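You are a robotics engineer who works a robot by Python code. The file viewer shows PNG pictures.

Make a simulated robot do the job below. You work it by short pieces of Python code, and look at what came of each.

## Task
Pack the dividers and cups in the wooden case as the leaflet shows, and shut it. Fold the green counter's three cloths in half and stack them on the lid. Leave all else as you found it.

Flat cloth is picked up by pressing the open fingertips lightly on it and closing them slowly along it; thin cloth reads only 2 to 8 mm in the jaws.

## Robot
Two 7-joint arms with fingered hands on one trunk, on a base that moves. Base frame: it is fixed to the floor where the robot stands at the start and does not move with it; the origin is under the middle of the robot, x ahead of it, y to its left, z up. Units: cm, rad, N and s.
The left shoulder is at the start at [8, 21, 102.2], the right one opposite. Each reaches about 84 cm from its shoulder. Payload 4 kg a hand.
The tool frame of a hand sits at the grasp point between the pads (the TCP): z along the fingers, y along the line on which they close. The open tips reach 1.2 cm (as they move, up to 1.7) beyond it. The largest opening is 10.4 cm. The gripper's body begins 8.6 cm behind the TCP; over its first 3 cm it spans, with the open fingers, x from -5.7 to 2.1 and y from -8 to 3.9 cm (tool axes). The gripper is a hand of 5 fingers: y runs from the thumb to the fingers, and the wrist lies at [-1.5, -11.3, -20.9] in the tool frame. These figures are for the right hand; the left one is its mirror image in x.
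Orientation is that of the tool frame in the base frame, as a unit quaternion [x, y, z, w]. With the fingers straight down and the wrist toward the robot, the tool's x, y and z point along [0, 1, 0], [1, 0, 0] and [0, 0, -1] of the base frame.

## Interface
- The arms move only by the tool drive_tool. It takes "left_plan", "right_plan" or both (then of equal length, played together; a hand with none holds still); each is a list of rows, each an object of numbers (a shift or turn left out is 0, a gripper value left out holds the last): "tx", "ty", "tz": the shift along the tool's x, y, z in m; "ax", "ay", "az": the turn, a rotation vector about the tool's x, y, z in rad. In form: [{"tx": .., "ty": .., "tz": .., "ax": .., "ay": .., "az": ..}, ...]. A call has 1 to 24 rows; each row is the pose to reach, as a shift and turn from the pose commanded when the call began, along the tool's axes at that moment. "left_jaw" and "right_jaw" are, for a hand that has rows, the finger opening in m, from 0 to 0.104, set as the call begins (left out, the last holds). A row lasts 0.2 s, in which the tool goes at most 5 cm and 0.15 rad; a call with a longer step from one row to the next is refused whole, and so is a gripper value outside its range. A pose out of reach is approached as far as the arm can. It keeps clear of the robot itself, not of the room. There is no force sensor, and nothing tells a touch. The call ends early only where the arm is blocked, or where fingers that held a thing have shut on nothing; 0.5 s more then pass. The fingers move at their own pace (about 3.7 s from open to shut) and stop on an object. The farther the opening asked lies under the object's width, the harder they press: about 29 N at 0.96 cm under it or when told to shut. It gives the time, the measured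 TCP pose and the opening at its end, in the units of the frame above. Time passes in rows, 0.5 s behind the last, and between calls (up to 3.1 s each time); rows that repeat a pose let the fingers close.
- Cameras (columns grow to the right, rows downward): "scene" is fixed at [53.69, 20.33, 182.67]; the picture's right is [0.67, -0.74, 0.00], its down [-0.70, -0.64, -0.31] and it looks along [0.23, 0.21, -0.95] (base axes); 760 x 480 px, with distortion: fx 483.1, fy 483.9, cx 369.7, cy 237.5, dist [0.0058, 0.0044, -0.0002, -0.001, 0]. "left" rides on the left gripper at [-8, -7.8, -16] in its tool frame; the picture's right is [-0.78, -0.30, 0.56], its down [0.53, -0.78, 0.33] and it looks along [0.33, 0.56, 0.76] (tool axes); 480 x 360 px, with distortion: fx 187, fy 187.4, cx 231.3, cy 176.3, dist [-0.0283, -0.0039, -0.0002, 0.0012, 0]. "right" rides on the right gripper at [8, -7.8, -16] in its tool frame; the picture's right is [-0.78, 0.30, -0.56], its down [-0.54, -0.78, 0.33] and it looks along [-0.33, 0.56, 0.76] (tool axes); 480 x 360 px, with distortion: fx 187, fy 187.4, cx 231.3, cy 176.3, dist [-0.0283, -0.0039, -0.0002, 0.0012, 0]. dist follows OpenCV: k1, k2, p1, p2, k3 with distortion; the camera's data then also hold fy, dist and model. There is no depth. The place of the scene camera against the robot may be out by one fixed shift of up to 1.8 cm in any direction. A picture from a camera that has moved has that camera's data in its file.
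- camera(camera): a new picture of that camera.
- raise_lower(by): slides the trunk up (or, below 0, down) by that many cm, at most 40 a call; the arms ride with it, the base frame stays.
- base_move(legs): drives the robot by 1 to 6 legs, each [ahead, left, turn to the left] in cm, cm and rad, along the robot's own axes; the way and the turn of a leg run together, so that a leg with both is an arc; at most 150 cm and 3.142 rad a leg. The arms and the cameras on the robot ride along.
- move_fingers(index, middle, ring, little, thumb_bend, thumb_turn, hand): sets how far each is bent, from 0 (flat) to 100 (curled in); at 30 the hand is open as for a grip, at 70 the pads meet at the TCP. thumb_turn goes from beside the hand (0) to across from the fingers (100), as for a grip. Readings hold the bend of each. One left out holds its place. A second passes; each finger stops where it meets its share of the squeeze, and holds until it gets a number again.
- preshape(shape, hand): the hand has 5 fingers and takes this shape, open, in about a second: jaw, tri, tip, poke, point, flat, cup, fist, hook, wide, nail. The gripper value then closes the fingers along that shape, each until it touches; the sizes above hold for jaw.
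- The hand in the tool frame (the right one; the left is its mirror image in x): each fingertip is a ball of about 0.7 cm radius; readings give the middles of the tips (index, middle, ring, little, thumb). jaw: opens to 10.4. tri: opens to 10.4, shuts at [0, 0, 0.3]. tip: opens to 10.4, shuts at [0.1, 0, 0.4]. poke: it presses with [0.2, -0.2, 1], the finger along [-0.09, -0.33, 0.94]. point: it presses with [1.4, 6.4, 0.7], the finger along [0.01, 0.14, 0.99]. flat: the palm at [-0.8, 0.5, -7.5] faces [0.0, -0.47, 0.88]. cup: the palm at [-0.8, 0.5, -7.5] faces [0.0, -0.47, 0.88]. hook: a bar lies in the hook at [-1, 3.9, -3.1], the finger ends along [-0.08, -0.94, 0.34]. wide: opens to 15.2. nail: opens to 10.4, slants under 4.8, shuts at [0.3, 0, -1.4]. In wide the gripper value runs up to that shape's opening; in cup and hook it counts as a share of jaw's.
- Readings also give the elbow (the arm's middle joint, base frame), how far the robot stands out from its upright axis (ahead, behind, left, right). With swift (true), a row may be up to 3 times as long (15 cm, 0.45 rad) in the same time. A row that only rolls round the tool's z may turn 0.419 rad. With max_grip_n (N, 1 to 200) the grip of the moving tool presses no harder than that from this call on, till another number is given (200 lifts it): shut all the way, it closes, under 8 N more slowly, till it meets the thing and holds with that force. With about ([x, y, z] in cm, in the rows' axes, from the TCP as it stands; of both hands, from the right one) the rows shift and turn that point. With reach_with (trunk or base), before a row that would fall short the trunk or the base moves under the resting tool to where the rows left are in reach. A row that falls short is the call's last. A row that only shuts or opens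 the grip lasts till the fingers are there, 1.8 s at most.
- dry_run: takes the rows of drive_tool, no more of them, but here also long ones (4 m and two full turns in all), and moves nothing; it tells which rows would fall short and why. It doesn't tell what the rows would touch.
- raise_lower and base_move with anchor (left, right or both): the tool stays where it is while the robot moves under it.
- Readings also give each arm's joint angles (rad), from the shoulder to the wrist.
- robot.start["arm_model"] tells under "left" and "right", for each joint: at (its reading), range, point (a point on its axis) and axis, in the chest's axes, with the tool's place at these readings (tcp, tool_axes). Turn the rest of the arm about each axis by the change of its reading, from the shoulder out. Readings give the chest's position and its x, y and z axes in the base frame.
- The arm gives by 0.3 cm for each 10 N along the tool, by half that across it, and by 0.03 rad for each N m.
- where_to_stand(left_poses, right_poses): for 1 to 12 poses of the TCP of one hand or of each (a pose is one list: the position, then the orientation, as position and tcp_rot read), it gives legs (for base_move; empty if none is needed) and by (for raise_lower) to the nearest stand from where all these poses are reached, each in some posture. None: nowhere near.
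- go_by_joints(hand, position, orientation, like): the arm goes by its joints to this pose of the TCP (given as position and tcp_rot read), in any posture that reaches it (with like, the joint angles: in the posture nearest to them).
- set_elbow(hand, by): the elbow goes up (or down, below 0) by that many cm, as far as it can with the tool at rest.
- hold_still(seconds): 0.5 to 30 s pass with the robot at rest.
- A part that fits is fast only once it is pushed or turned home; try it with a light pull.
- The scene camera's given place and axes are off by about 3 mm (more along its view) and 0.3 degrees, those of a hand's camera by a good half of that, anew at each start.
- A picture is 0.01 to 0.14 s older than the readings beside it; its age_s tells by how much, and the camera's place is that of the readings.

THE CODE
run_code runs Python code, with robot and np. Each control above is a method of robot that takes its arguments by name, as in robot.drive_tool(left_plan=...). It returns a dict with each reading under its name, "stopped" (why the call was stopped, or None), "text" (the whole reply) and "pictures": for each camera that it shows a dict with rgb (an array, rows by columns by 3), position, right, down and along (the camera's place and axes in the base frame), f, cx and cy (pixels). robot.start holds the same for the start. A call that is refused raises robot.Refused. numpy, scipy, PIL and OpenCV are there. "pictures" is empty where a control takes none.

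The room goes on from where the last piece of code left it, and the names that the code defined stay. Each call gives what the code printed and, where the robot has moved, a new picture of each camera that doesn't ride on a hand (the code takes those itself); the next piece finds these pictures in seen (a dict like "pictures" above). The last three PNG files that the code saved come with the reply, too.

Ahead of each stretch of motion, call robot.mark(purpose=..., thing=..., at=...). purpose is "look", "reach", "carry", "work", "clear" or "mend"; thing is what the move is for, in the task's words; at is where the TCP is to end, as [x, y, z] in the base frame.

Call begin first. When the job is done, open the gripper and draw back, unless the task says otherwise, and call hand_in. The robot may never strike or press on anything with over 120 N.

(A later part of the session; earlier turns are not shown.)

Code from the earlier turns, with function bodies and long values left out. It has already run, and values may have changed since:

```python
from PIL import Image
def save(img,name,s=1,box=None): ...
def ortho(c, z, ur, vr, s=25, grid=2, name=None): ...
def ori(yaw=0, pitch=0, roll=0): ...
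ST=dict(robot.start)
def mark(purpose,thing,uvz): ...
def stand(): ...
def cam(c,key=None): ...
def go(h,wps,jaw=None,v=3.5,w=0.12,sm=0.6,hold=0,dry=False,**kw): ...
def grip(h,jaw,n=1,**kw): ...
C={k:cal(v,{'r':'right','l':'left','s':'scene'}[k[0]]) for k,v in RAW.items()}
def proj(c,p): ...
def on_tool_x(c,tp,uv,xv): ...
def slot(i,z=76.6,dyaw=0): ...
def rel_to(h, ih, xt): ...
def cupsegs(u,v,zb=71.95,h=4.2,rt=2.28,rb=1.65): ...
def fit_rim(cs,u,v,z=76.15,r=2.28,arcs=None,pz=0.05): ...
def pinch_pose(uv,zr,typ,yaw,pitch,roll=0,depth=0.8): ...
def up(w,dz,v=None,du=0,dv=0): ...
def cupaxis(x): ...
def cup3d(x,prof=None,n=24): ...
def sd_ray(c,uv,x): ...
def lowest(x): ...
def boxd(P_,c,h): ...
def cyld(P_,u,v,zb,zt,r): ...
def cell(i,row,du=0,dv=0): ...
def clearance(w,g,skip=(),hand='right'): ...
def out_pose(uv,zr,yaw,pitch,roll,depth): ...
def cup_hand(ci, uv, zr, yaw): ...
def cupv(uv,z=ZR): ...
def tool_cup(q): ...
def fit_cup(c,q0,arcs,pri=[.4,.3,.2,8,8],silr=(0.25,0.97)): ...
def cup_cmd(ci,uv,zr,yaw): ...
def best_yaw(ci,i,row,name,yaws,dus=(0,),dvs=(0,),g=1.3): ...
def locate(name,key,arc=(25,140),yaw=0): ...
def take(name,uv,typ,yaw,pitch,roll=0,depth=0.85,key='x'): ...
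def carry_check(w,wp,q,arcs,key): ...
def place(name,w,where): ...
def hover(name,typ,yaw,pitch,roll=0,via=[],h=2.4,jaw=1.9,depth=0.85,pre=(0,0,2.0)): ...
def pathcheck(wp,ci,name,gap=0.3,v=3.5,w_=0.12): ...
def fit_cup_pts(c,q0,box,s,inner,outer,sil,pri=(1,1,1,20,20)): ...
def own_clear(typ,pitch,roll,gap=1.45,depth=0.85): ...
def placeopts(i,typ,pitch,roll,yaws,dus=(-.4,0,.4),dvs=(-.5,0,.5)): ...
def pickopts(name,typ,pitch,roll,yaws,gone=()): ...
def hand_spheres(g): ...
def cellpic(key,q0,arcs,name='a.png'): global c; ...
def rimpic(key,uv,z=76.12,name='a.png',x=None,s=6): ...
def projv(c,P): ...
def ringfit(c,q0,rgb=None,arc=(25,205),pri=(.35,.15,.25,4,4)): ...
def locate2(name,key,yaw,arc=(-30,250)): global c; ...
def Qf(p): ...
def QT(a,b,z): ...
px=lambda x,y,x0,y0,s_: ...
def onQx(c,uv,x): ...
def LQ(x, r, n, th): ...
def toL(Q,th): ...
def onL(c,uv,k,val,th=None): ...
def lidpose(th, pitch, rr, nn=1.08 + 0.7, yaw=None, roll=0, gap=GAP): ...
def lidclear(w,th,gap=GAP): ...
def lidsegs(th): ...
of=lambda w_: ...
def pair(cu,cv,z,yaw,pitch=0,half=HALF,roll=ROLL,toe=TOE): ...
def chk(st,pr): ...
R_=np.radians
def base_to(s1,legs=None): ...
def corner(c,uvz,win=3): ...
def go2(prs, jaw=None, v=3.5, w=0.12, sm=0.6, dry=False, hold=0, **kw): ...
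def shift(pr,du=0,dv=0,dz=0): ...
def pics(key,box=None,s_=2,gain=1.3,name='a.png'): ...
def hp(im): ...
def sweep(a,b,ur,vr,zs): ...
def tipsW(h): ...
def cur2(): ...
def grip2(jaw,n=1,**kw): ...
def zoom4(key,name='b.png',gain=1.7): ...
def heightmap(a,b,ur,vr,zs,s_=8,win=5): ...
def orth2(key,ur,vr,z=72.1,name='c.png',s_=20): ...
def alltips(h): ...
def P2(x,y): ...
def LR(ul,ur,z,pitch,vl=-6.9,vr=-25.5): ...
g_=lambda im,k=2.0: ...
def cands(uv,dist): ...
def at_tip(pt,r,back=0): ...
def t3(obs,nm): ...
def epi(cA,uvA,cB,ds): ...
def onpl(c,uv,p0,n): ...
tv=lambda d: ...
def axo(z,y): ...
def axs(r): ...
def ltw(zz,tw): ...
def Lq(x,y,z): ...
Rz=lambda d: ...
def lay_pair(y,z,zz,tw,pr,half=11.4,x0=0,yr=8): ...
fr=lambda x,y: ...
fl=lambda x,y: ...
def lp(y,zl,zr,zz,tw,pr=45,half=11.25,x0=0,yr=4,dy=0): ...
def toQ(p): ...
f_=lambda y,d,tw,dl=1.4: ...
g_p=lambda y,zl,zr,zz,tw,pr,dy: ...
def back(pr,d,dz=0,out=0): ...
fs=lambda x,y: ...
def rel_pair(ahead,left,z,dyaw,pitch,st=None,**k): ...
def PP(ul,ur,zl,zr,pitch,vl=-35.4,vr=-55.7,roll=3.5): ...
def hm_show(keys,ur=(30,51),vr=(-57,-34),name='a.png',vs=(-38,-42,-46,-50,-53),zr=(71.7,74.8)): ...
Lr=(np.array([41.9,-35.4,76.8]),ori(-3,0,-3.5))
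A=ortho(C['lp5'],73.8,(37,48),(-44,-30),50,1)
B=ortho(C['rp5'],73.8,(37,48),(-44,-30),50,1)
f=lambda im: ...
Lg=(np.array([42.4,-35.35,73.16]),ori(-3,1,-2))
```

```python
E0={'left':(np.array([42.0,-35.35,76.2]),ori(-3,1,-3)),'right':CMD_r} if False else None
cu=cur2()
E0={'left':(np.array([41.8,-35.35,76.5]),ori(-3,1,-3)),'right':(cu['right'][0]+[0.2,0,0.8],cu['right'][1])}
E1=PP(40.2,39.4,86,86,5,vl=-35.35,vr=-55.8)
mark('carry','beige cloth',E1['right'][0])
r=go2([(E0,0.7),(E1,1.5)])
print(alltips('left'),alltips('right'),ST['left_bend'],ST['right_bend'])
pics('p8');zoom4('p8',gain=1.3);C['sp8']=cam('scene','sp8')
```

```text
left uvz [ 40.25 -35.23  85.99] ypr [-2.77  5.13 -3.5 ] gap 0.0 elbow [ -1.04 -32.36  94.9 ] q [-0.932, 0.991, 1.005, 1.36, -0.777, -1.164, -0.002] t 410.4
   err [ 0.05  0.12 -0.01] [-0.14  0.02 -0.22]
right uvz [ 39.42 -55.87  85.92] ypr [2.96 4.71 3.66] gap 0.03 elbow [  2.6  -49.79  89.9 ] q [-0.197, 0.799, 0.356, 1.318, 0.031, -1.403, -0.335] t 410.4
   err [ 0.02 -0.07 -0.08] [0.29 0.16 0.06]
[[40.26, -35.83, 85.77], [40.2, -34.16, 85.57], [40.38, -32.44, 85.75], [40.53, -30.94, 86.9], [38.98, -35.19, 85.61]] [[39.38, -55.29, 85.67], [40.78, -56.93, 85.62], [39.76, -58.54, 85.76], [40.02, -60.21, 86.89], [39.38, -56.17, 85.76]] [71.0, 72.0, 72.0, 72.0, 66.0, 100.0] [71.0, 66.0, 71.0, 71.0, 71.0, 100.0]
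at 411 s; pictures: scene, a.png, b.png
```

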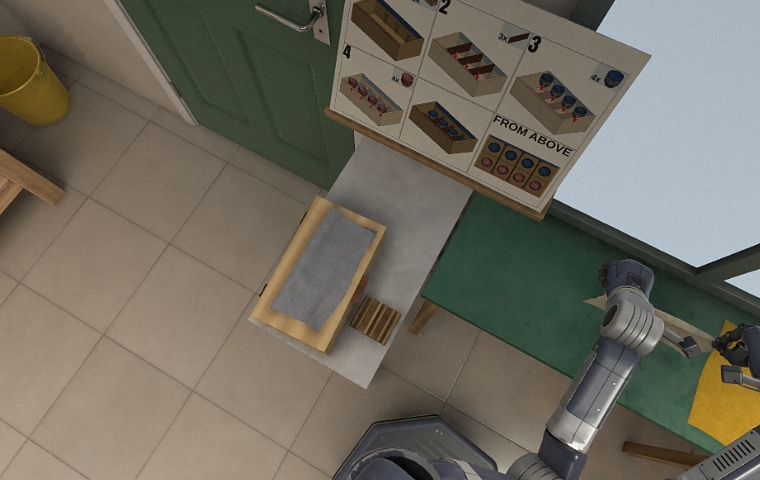

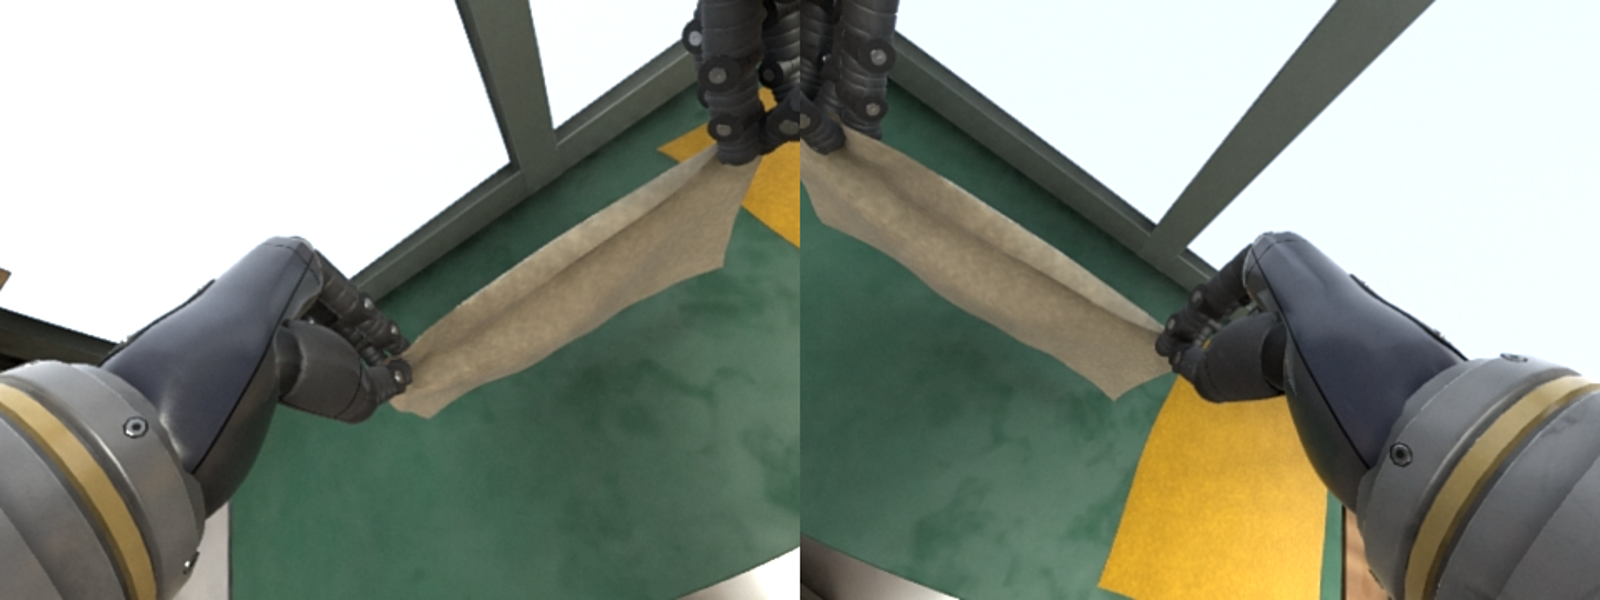

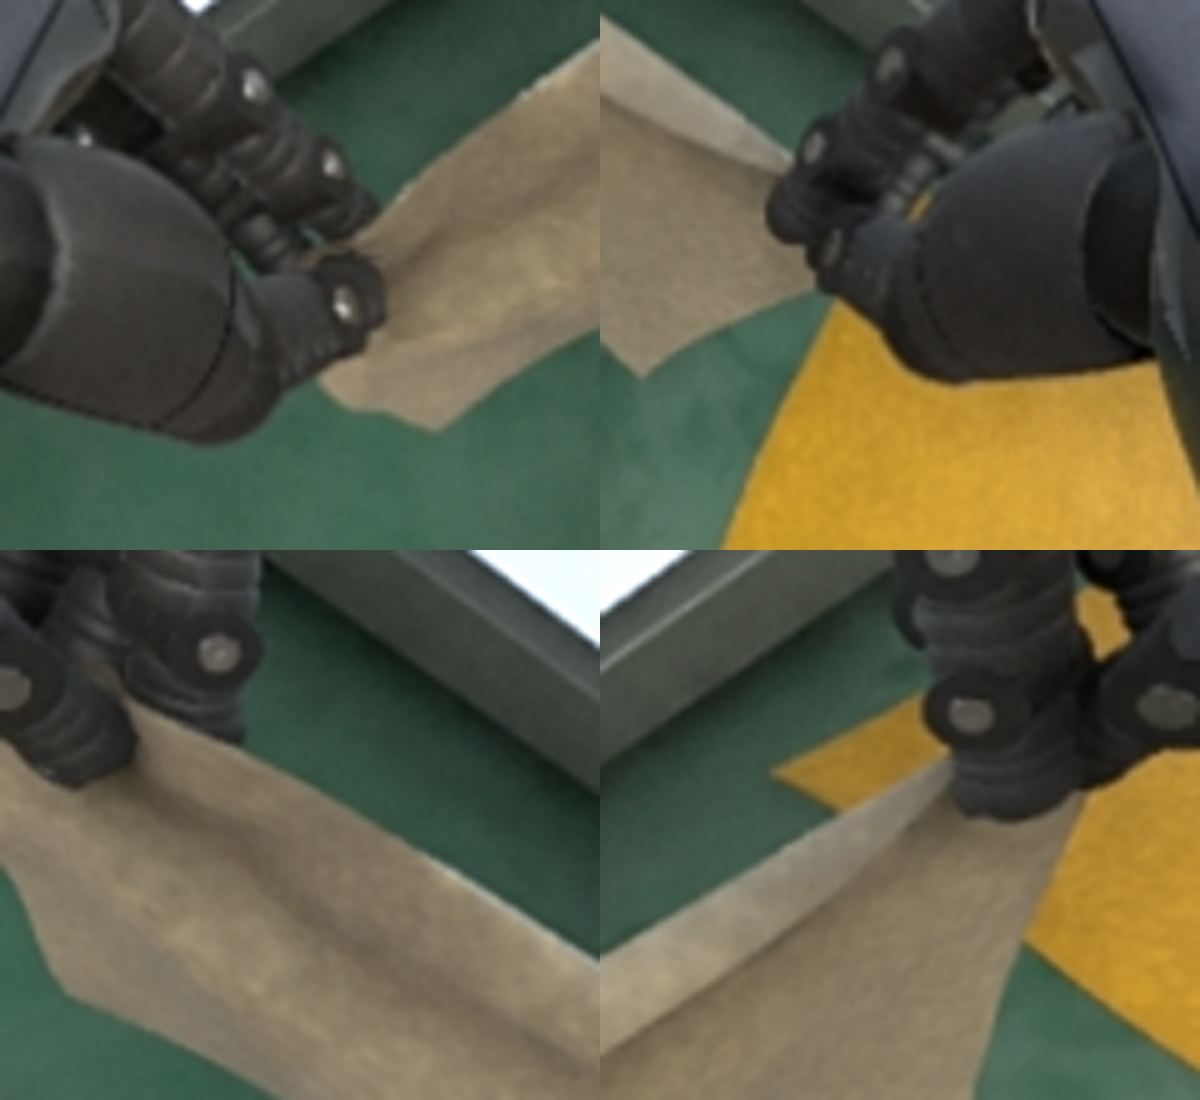

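```python
L5,R5,S=C['lp8'],C['rp8'],C['sp8']
a=t3([(L5,P2(432,418)),(R5,P2(822,222))],'NL');b=t3([(L5,P2(722,266)),(R5,P2(1116,401))],'NR')
print(proj(S,a),proj(S,b))
save(g_(S['rgb'],1.7),'a.png',7,(570,250,760,400))
```

```text
NL [ 38.43 -32.8   76.69] [[0.2, 0.5], [0.5, -0.4]] d 24.9
NR [ 39.1  -57.31  72.85] [[0.0, 0.1], [0.0, -0.1]] d 13.1
[582.97 301.54] [682.77 356.36]
at 411 s; pictures: a.png
```

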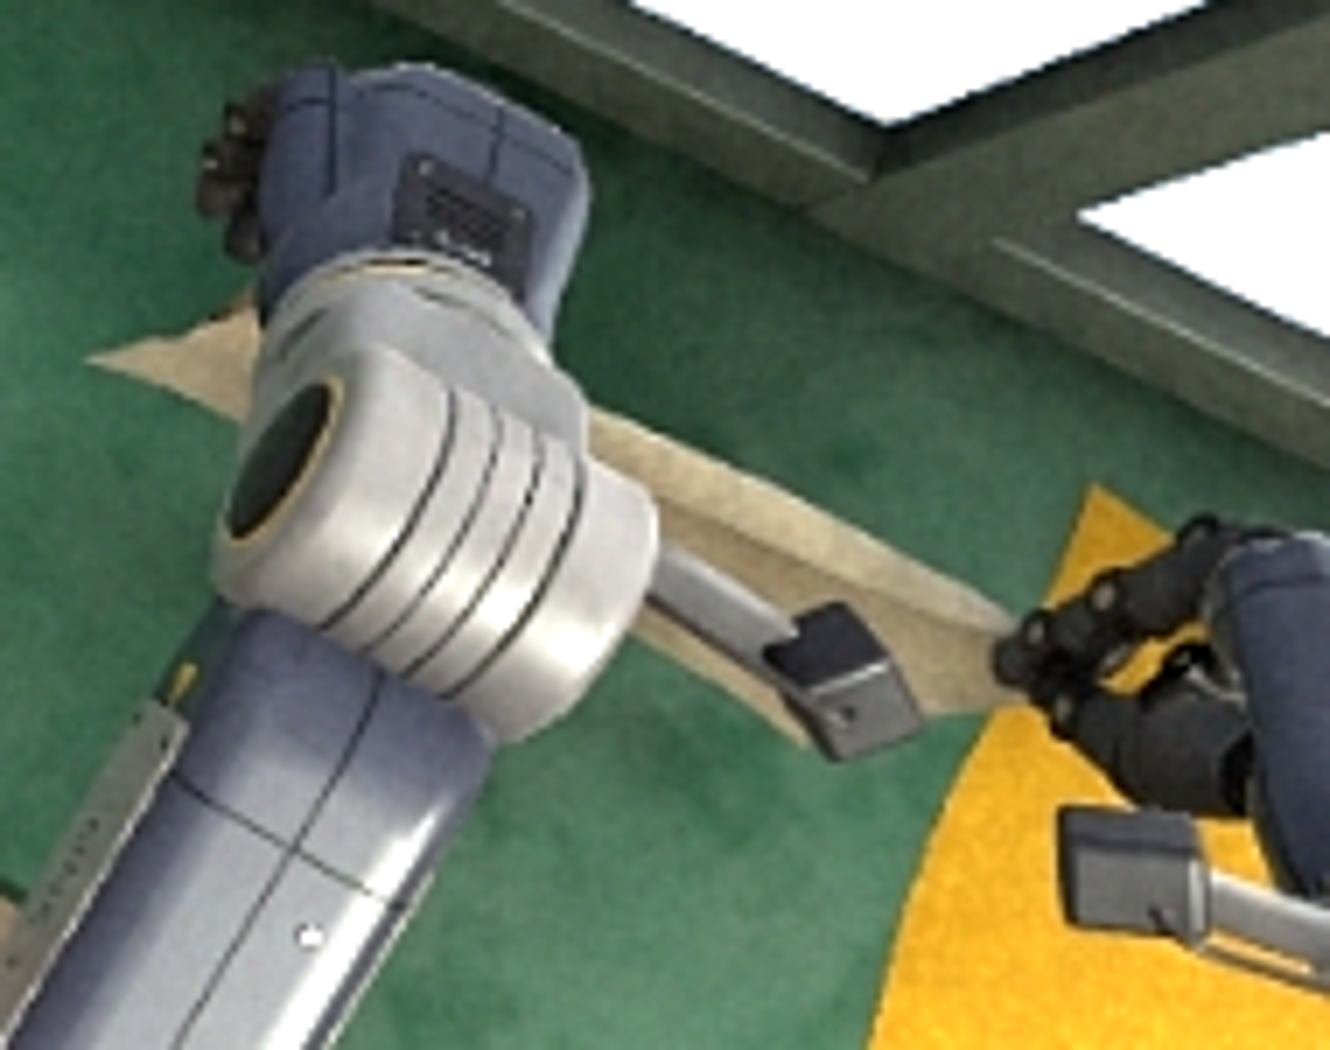

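```python
def pr2(pl,pr,yaw,pitch,roll=3.5): return {'left':(np.array(pl,float),ori(yaw-3,pitch,-roll)),'right':(np.array(pr,float),ori(yaw+3,pitch,roll))}
cp=rel_pair(47,-6,99,18,12,half=10.15,roll=3.5)
cp['left']=(cp['left'][0]-[0,0,1.5],cp['left'][1])
m1=pr2((37,-34.8,93),(37.4,-55.1,93.5),2,8)
print(cp['left'][0],cp['right'][0])
d=go2([m1,cp],dry=True)
if 'every row is in reach' in d['text']:
    mark('carry','beige cloth',Lq(10.8,5,97))
    r=go2([m1,cp],v=2.2)
    r=base_to(None,legs=[[0,0,R_(62)-stand()[2]]])
    pics('q0');C['sq0']=cam('scene','sq0')
    save(g_(C['sq0']['rgb'],1.5),'b.png',5,(220,170,460,420))
```

```text
[ 22.13 -32.78  97.5 ] [ 25.23 -52.84  99.  ]
DRY 8 rows: every row is in reach
left uvz [ 22.12 -32.72  97.52] ypr [ 5.88 11.93 -3.53] gap 0.0 elbow [-13.09 -32.45  92.6 ] q [-1.445, 0.902, 0.85, 2.049, -1.14, -1.555, 0.131] t 414.1
   err [-0.02  0.06  0.02] [ 0.07 -0.01 -0.09]
right uvz [ 25.25 -52.88  98.9 ] ypr [11.72 11.9   3.34] gap 0.04 elbow [  2.23 -49.19  89.7 ] q [-0.229, 0.785, 0.382, 1.988, 0.176, -1.981, -0.372] t 414.1
   err [ 0.02 -0.04 -0.1 ] [ 0.1  -0.17  0.08]
None [-21.91 -29.05   1.08 112.22] 62.084843742503224
left uvz [-4.6  11.54 97.46] ypr [77.12 11.93 -3.64] gap 0.0 elbow [-16.18 -21.74  92.6 ] q [-1.443, 0.902, 0.852, 2.049, -1.138, -1.553, 0.129] t 417.7
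right uvz [15.51  8.01 98.9 ] ypr [82.97 11.81  3.37] gap 0.04 elbow [  4.64 -12.54  89.7 ] q [-0.227, 0.785, 0.382, 1.986, 0.176, -1.981, -0.372] t 417.7
at 418 s; pictures: scene, a.png, b.png
```

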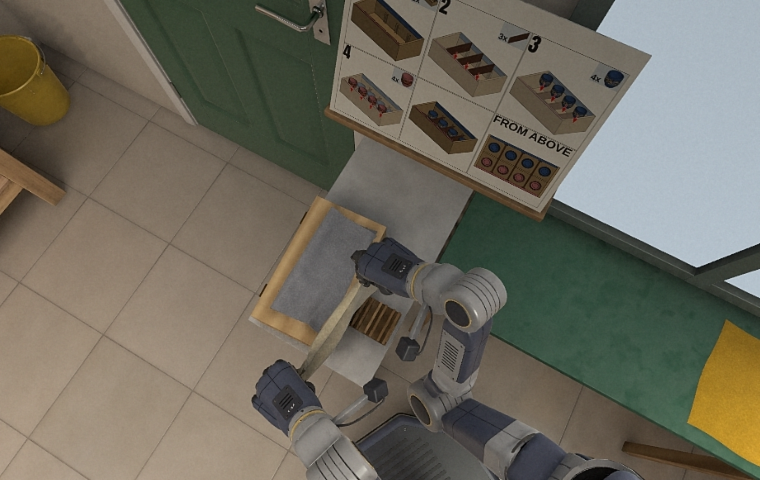

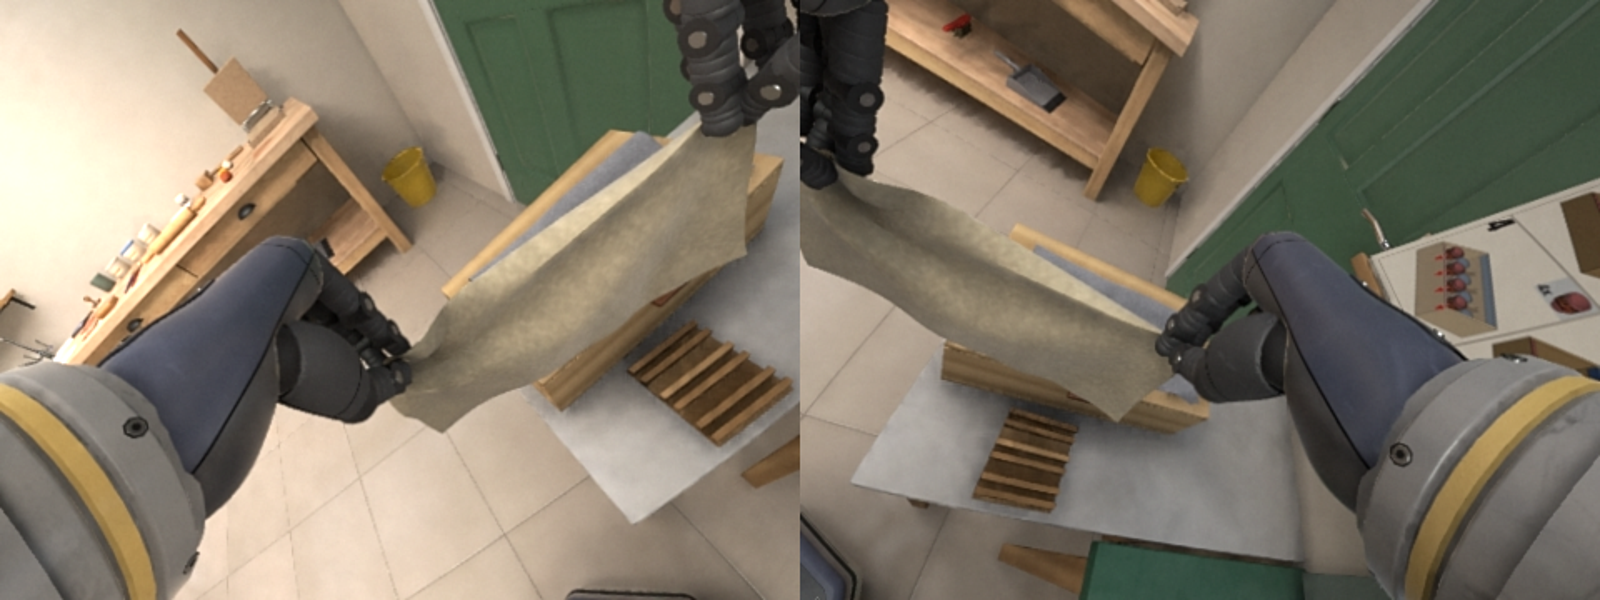

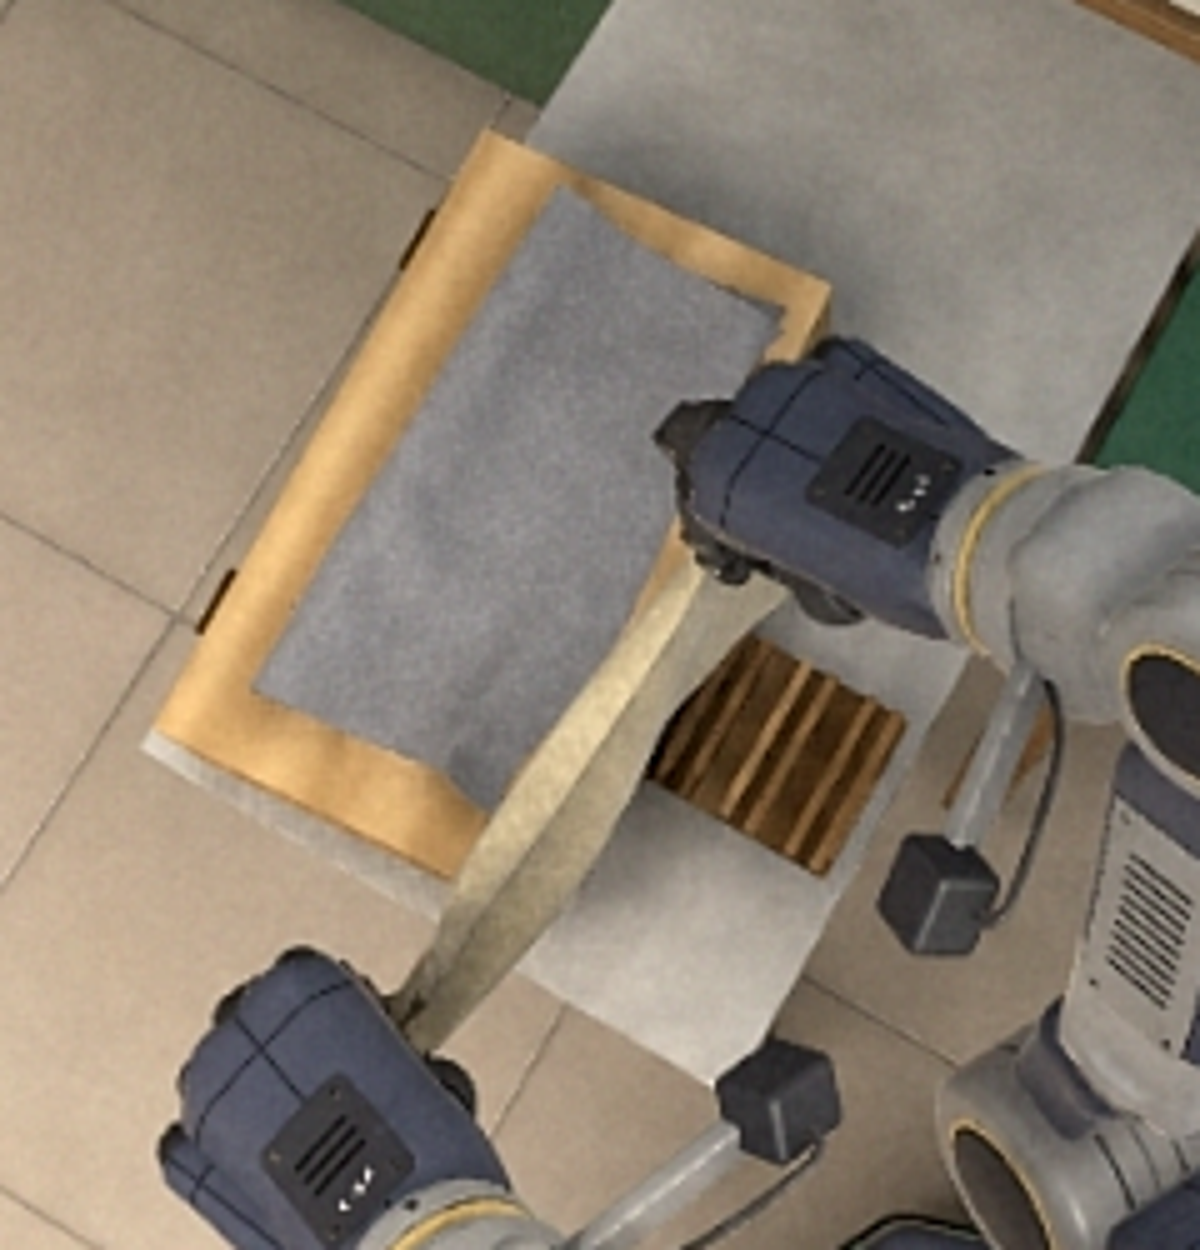

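```python
def lq2(yl,yr,zl,zr,pitch,x0=0.2,D=20.35,yaw=91):
    hx=np.sqrt(D**2-(yl-yr)**2-(zl-zr)**2)/2
    return pr2(Lq(x0-hx,yl,zl),Lq(x0+hx,yr,zr),yaw,pitch)
H0=lq2(7.3,6.2,94.2,97.5,15)
m1=lq2(-1,-3,97,99,14,x0=-3,yaw=87)
Hend=lq2(-4.0,-7.2,84.3,84.3,28,yaw=84)
d=go2([m1,H0,Hend],dry=True)
if 'every row is in reach' in d['text']:
    mark('carry','beige cloth',H0['right'][0])
    r=go2([m1,(H0,1.8)],v=2.4)
    pics('q1');C['sq1']=cam('scene','sq1')
    save(g_(C['sq1']['rgb'],1.5),'b.png',5,(200,130,440,380))
```

```text
DRY 13 rows: every row is in reach
left uvz [ 5.65 26.83 94.23] ypr [87.6  14.8  -3.42] gap 0.0 elbow [-11.03 -12.28  96.8 ] q [-1.025, 1.077, 0.834, 1.316, -1.215, -1.216, 0.524] t 421.3
   err [0.03 0.02 0.03] [ 0.22 -0.02  0.37]
right uvz [25.6  26.93 97.57] ypr [93.94 14.95  3.43] gap 0.04 elbow [11.04 -7.29 98.9 ] q [-0.049, 1.176, 0.351, 0.948, 0.298, -1.429, -0.689] t 421.3
   err [-0.09 -0.02  0.07] [ 0.05 -0.09  0.06]
at 422 s; pictures: scene, a.png, b.png
```

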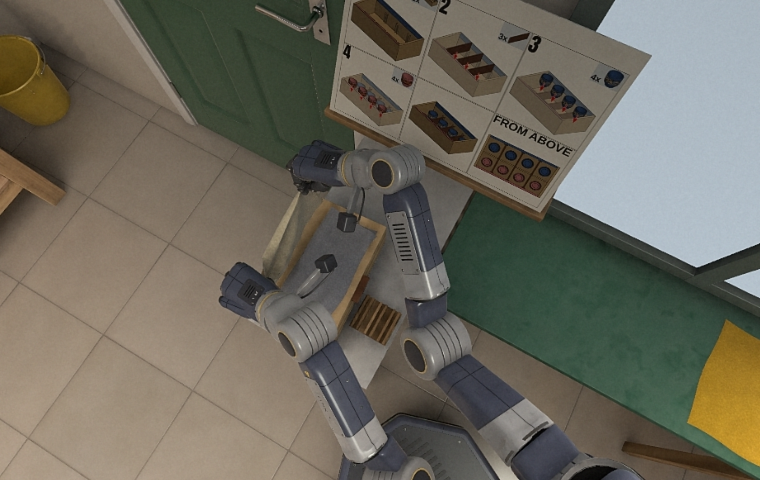

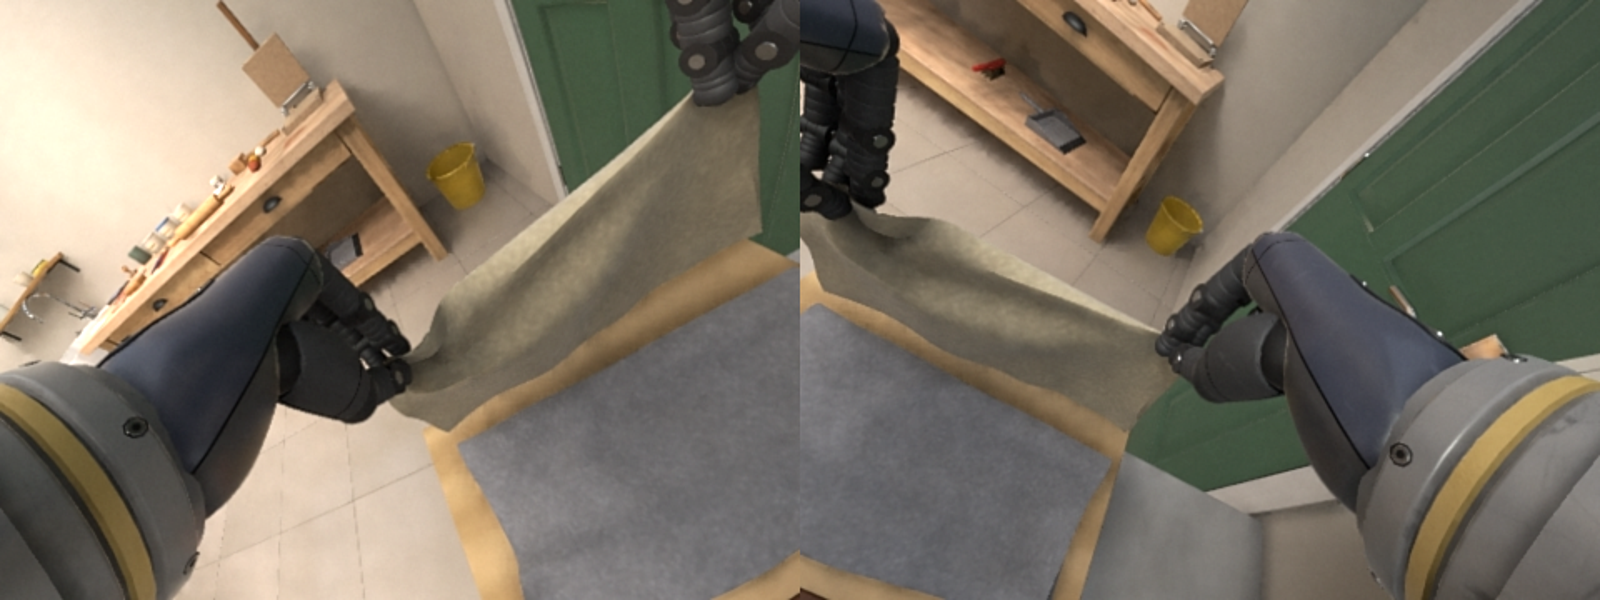

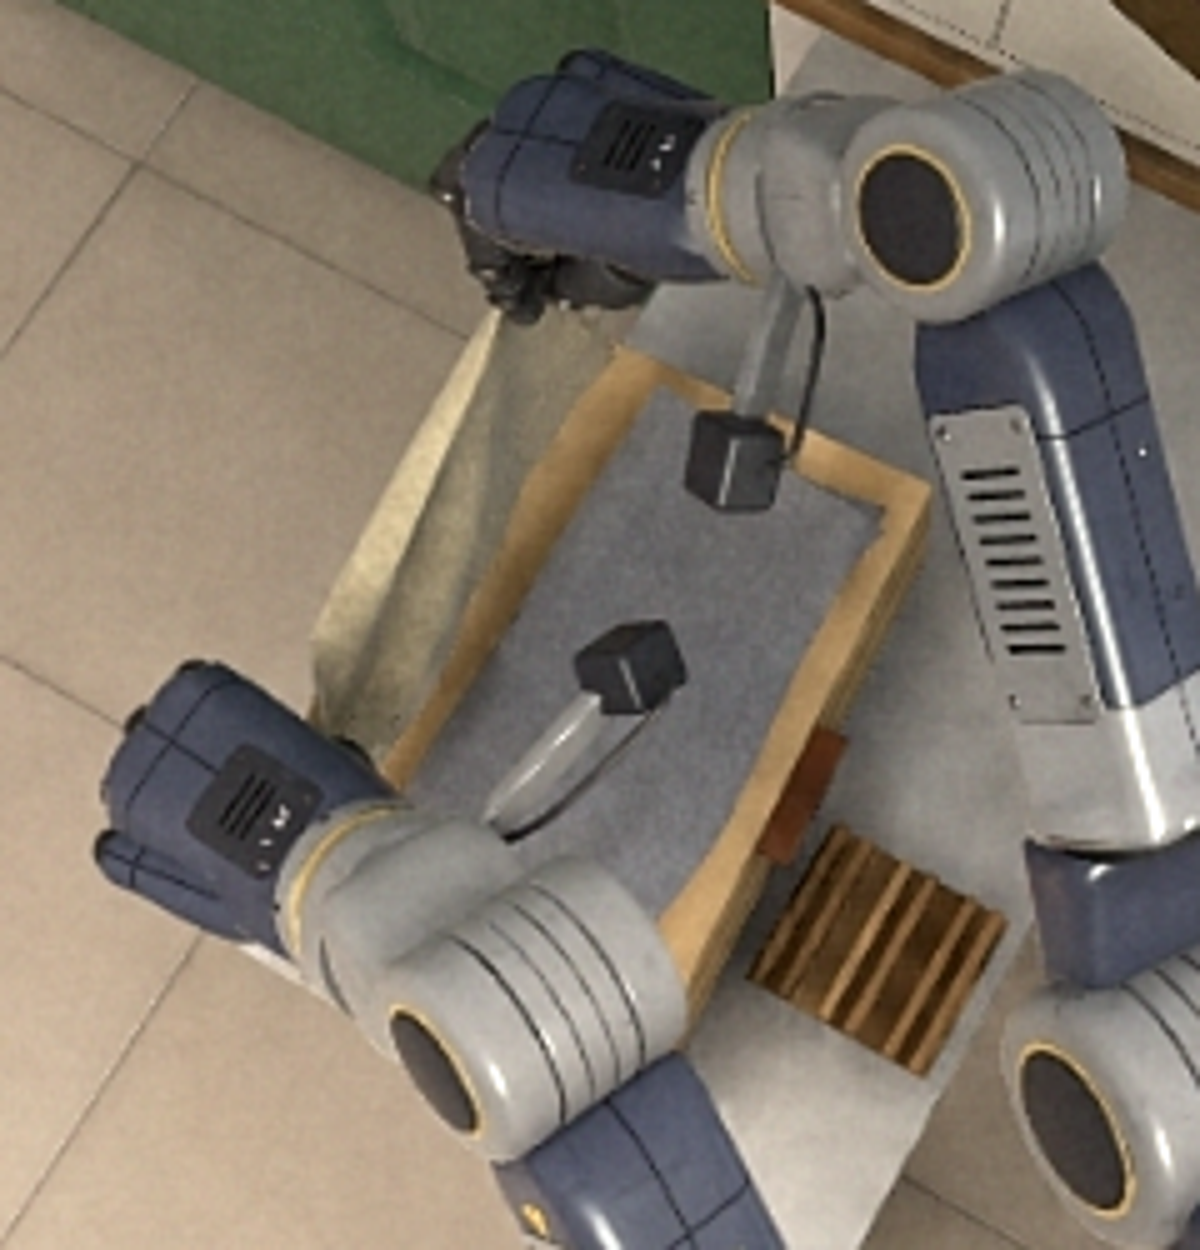

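```python
L5,R5,S=C['lq1'],C['rq1'],C['sq1']
for nm,ob in [('NL',[(L5,P2(452,431)),(R5,P2(823,290))]),('NR',[(L5,P2(762,232)),(R5,P2(1130,429)),(S,px(622,350,200,130,5))]),('m',[(L5,P2(585,342)),(R5,P2(950,346))]),('m2',[(L5,P2(490,398)),(R5,P2(865,306))]),('top',[(L5,P2(443,297)),(R5,P2(950,222)),(S,px(312,640,200,130,5))])]:
    p=t3(ob,nm);print('    ',toQ(p))
save(g_(L5['rgb'],1.7),'a.png',5,(220,40,480,280));save(g_(R5['rgb'],1.7),'b.png',5,(0,90,260,280))
```

```text
NL [ 4.73 24.56 85.58] [[0.0, 0.1], [0.1, -0.1]] d 24.2
     [-10.84   5.11  85.58]
NR [28.9  26.78 85.06] [[1.2, -0.7], [-0.6, 1.3], [-1.1, -0.1]] d 12.9
     [13.42  5.83 85.06]
m [14.85 22.66 92.25] [[-0.8, -0.8], [-0.5, 0.8]] d 12.7
     [-0.86  2.59 92.25]
m2 [ 9.05 23.57 89.44] [[0.5, 0.6], [0.4, -0.7]] d 18.7
     [-6.6   3.85 89.44]
top [10.24 27.9  94.71] [[1.1, -1.0], [-1.3, -0.1], [-0.3, 0.1]] d 15.7
     [-5.14  8.1  94.71]
at 422 s; pictures: a.png, b.png
```

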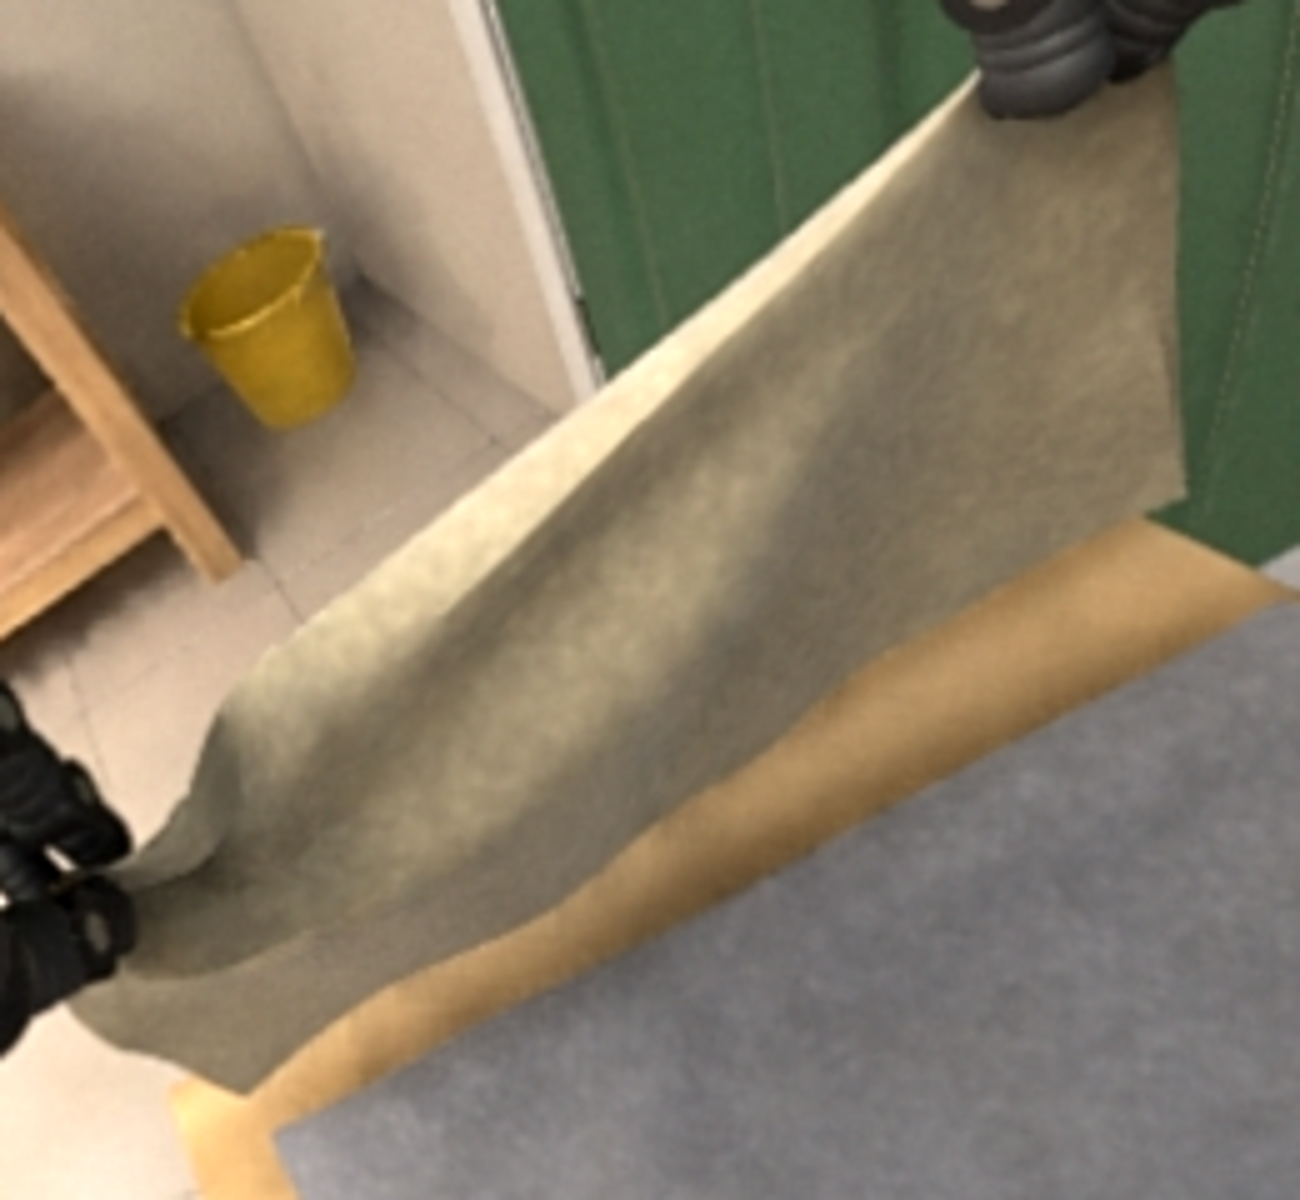

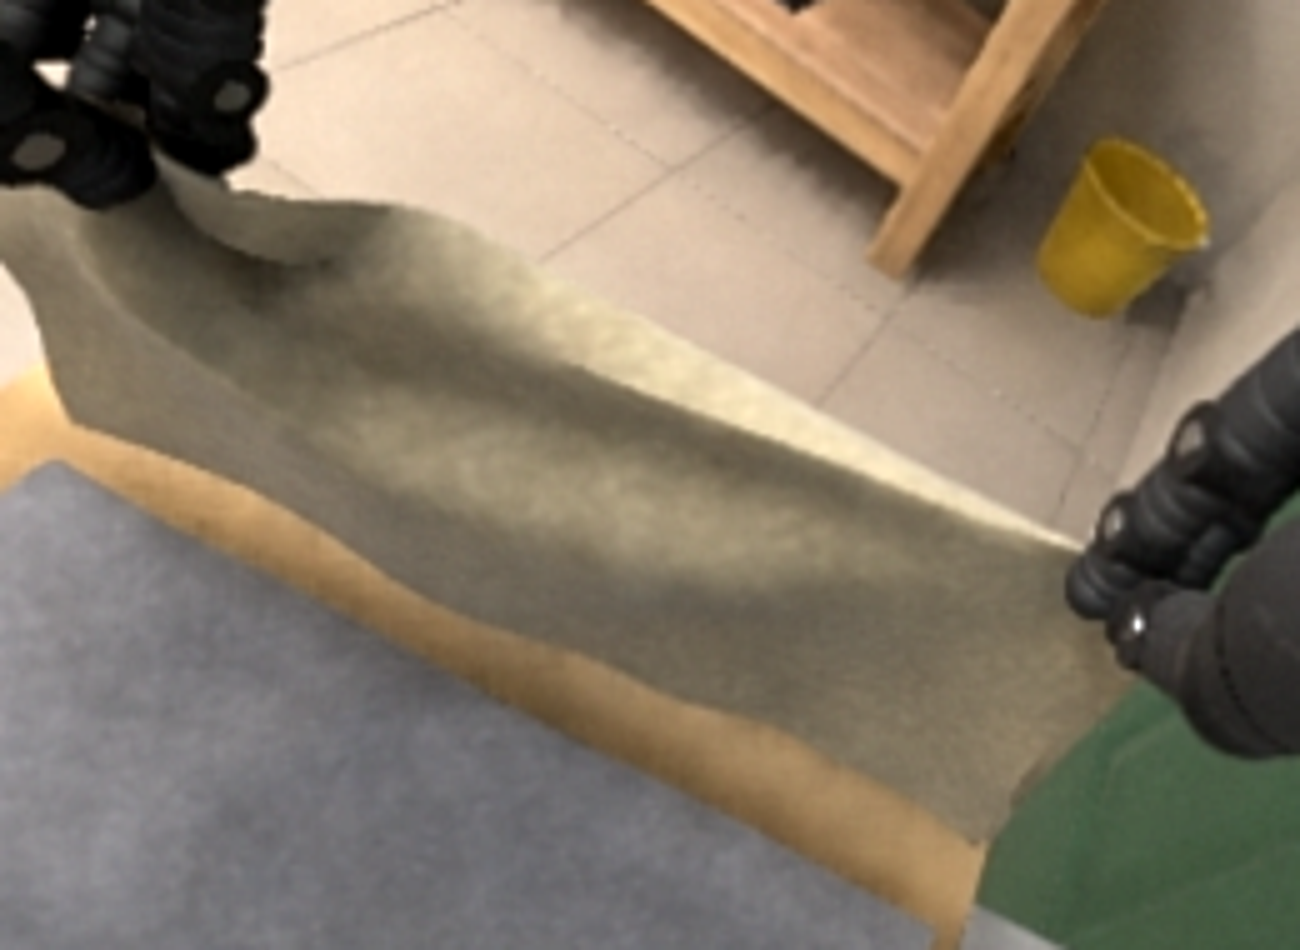

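```python
wp=[(lq2(7.8,6.4,91.3,94.8,16),1.0),(lq2(5.8,4.2,90.3,93.6,18,yaw=90),0.8),(lq2(1.3,-1.4,87.0,88.7,23,yaw=87),1.2),(lq2(-2.6,-5.2,84.9,85.4,27,yaw=85),1.1),(lq2(-4.4,-7.1,84.4,84.3,28,yaw=84),0.7)]
mark('carry','beige cloth',wp[-1][0]['right'][0])
r=go2(wp)
pics('q2');C['sq2']=cam('scene','sq2')
save(g_(C['sq2']['rgb'],1.5),'b.png',6,(220,170,420,390))
```

```text
left uvz [ 6.29 15.13 84.44] ypr [81.05 28.14 -3.5 ] gap 0.0 elbow [-23.38 -18.77  86.1 ] q [-1.433, 0.564, 0.815, 1.518, -1.274, -1.112, 0.96] t 426.6
   err [0.02 0.   0.04] [-0.15  0.02 -0.04]
right uvz [26.51 13.64 84.38] ypr [87.27 27.88  3.37] gap 0.04 elbow [  4.15 -19.72  85.1 ] q [-0.089, 0.499, 0.595, 1.525, 0.661, -1.292, -0.942] t 426.6
   err [-0.06 -0.04  0.08] [ 0.14 -0.   -0.23]
at 427 s; pictures: scene, a.png, b.png
```

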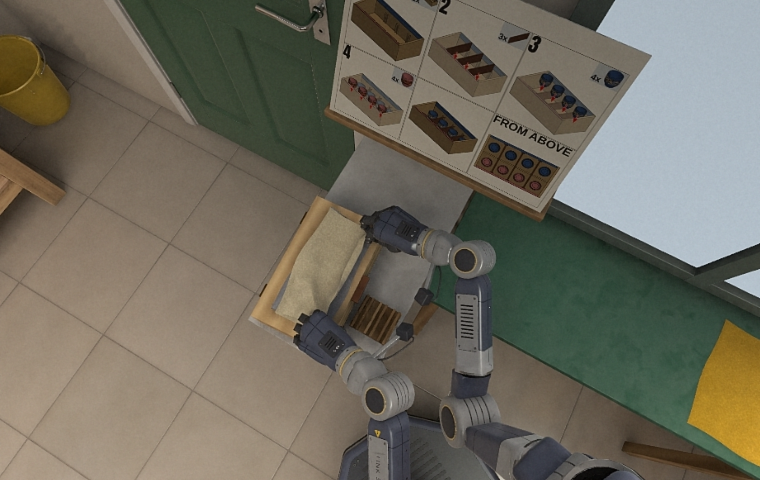

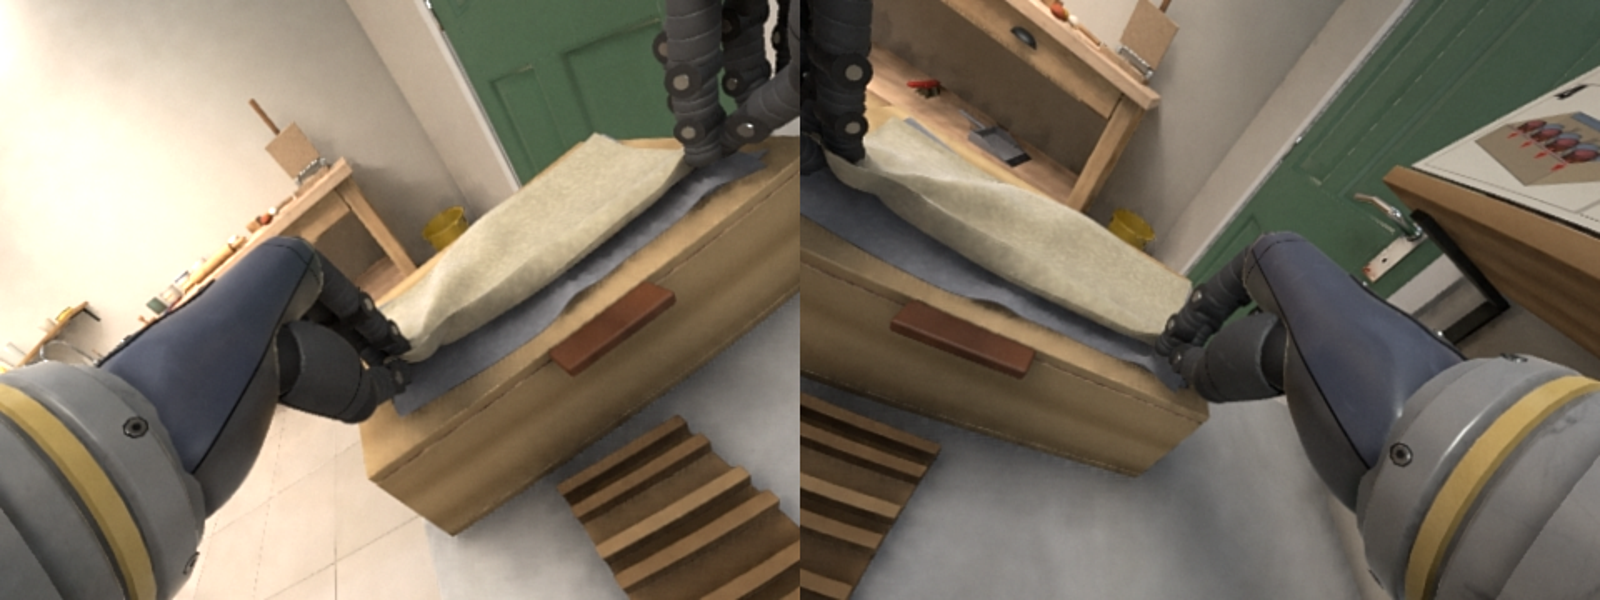

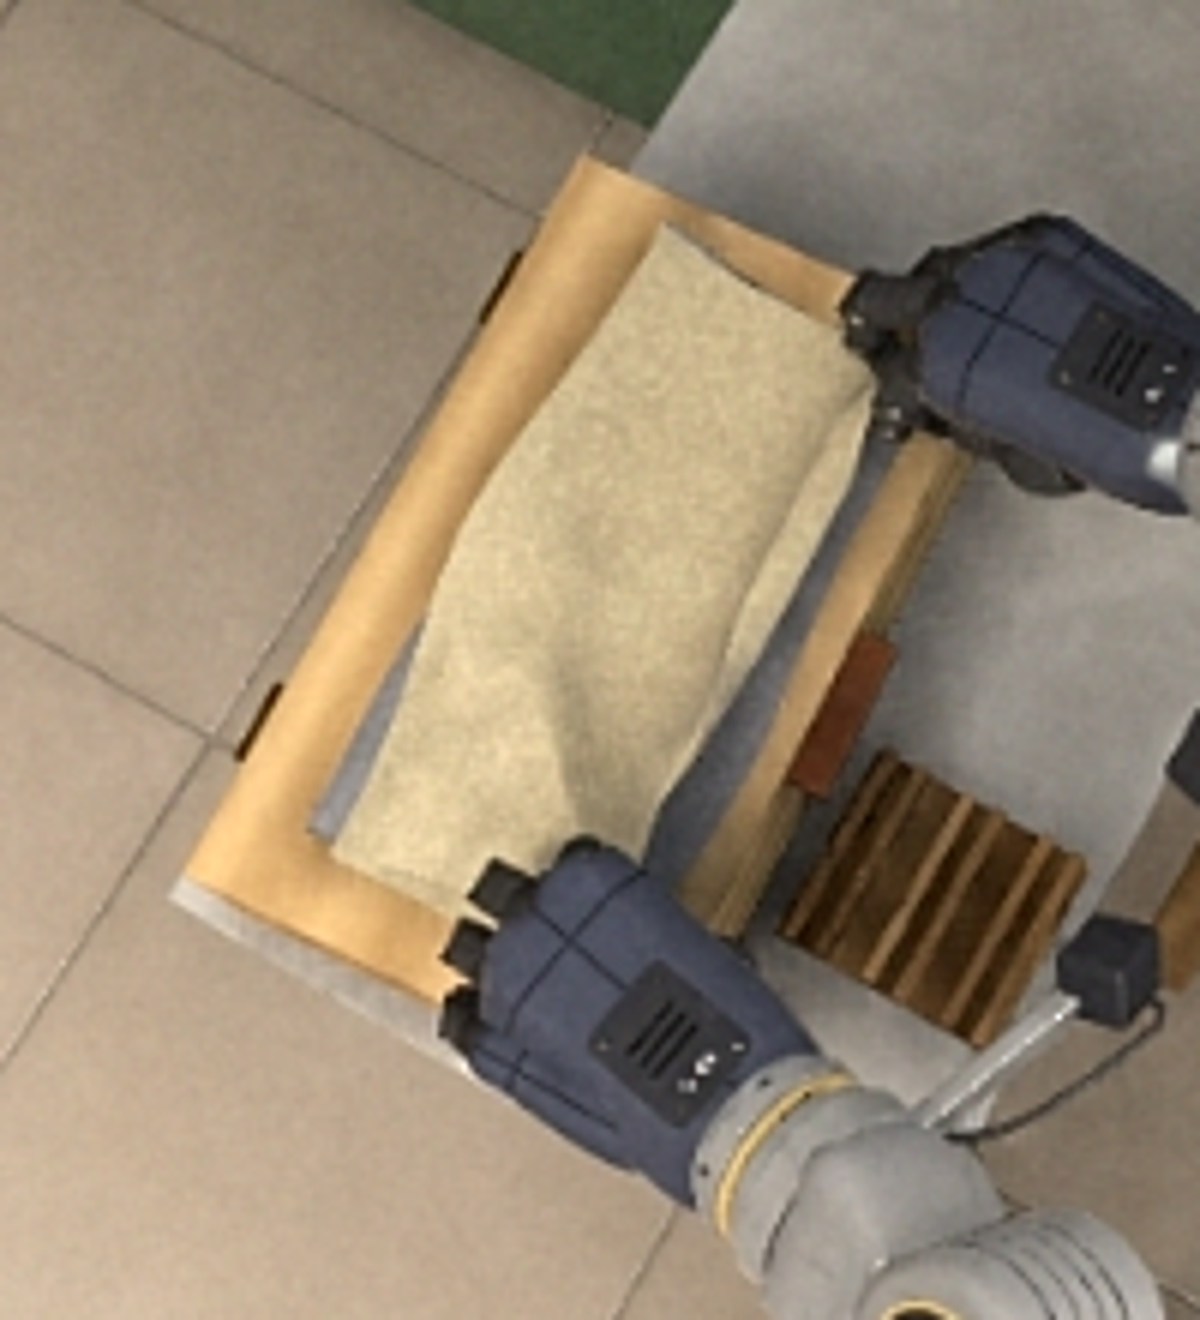

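```python
L5,R5,S=C['lq2'],C['rq2'],C['sq2']
f=lambda im,a=60,k=1.7:np.clip((im.astype('f4')-a)*k,0,255).astype('u1')
save(f(S['rgb'],40,2.0),'a.png',11,(260,200,380,335))
save(f(L5['rgb'],30,1.5),'b.png',5,(210,60,470,260));save(f(R5['rgb'],30,1.5),'c.png',5,(0,55,260,245))
```

```text
at 427 s; pictures: a.png, b.png, c.png
```

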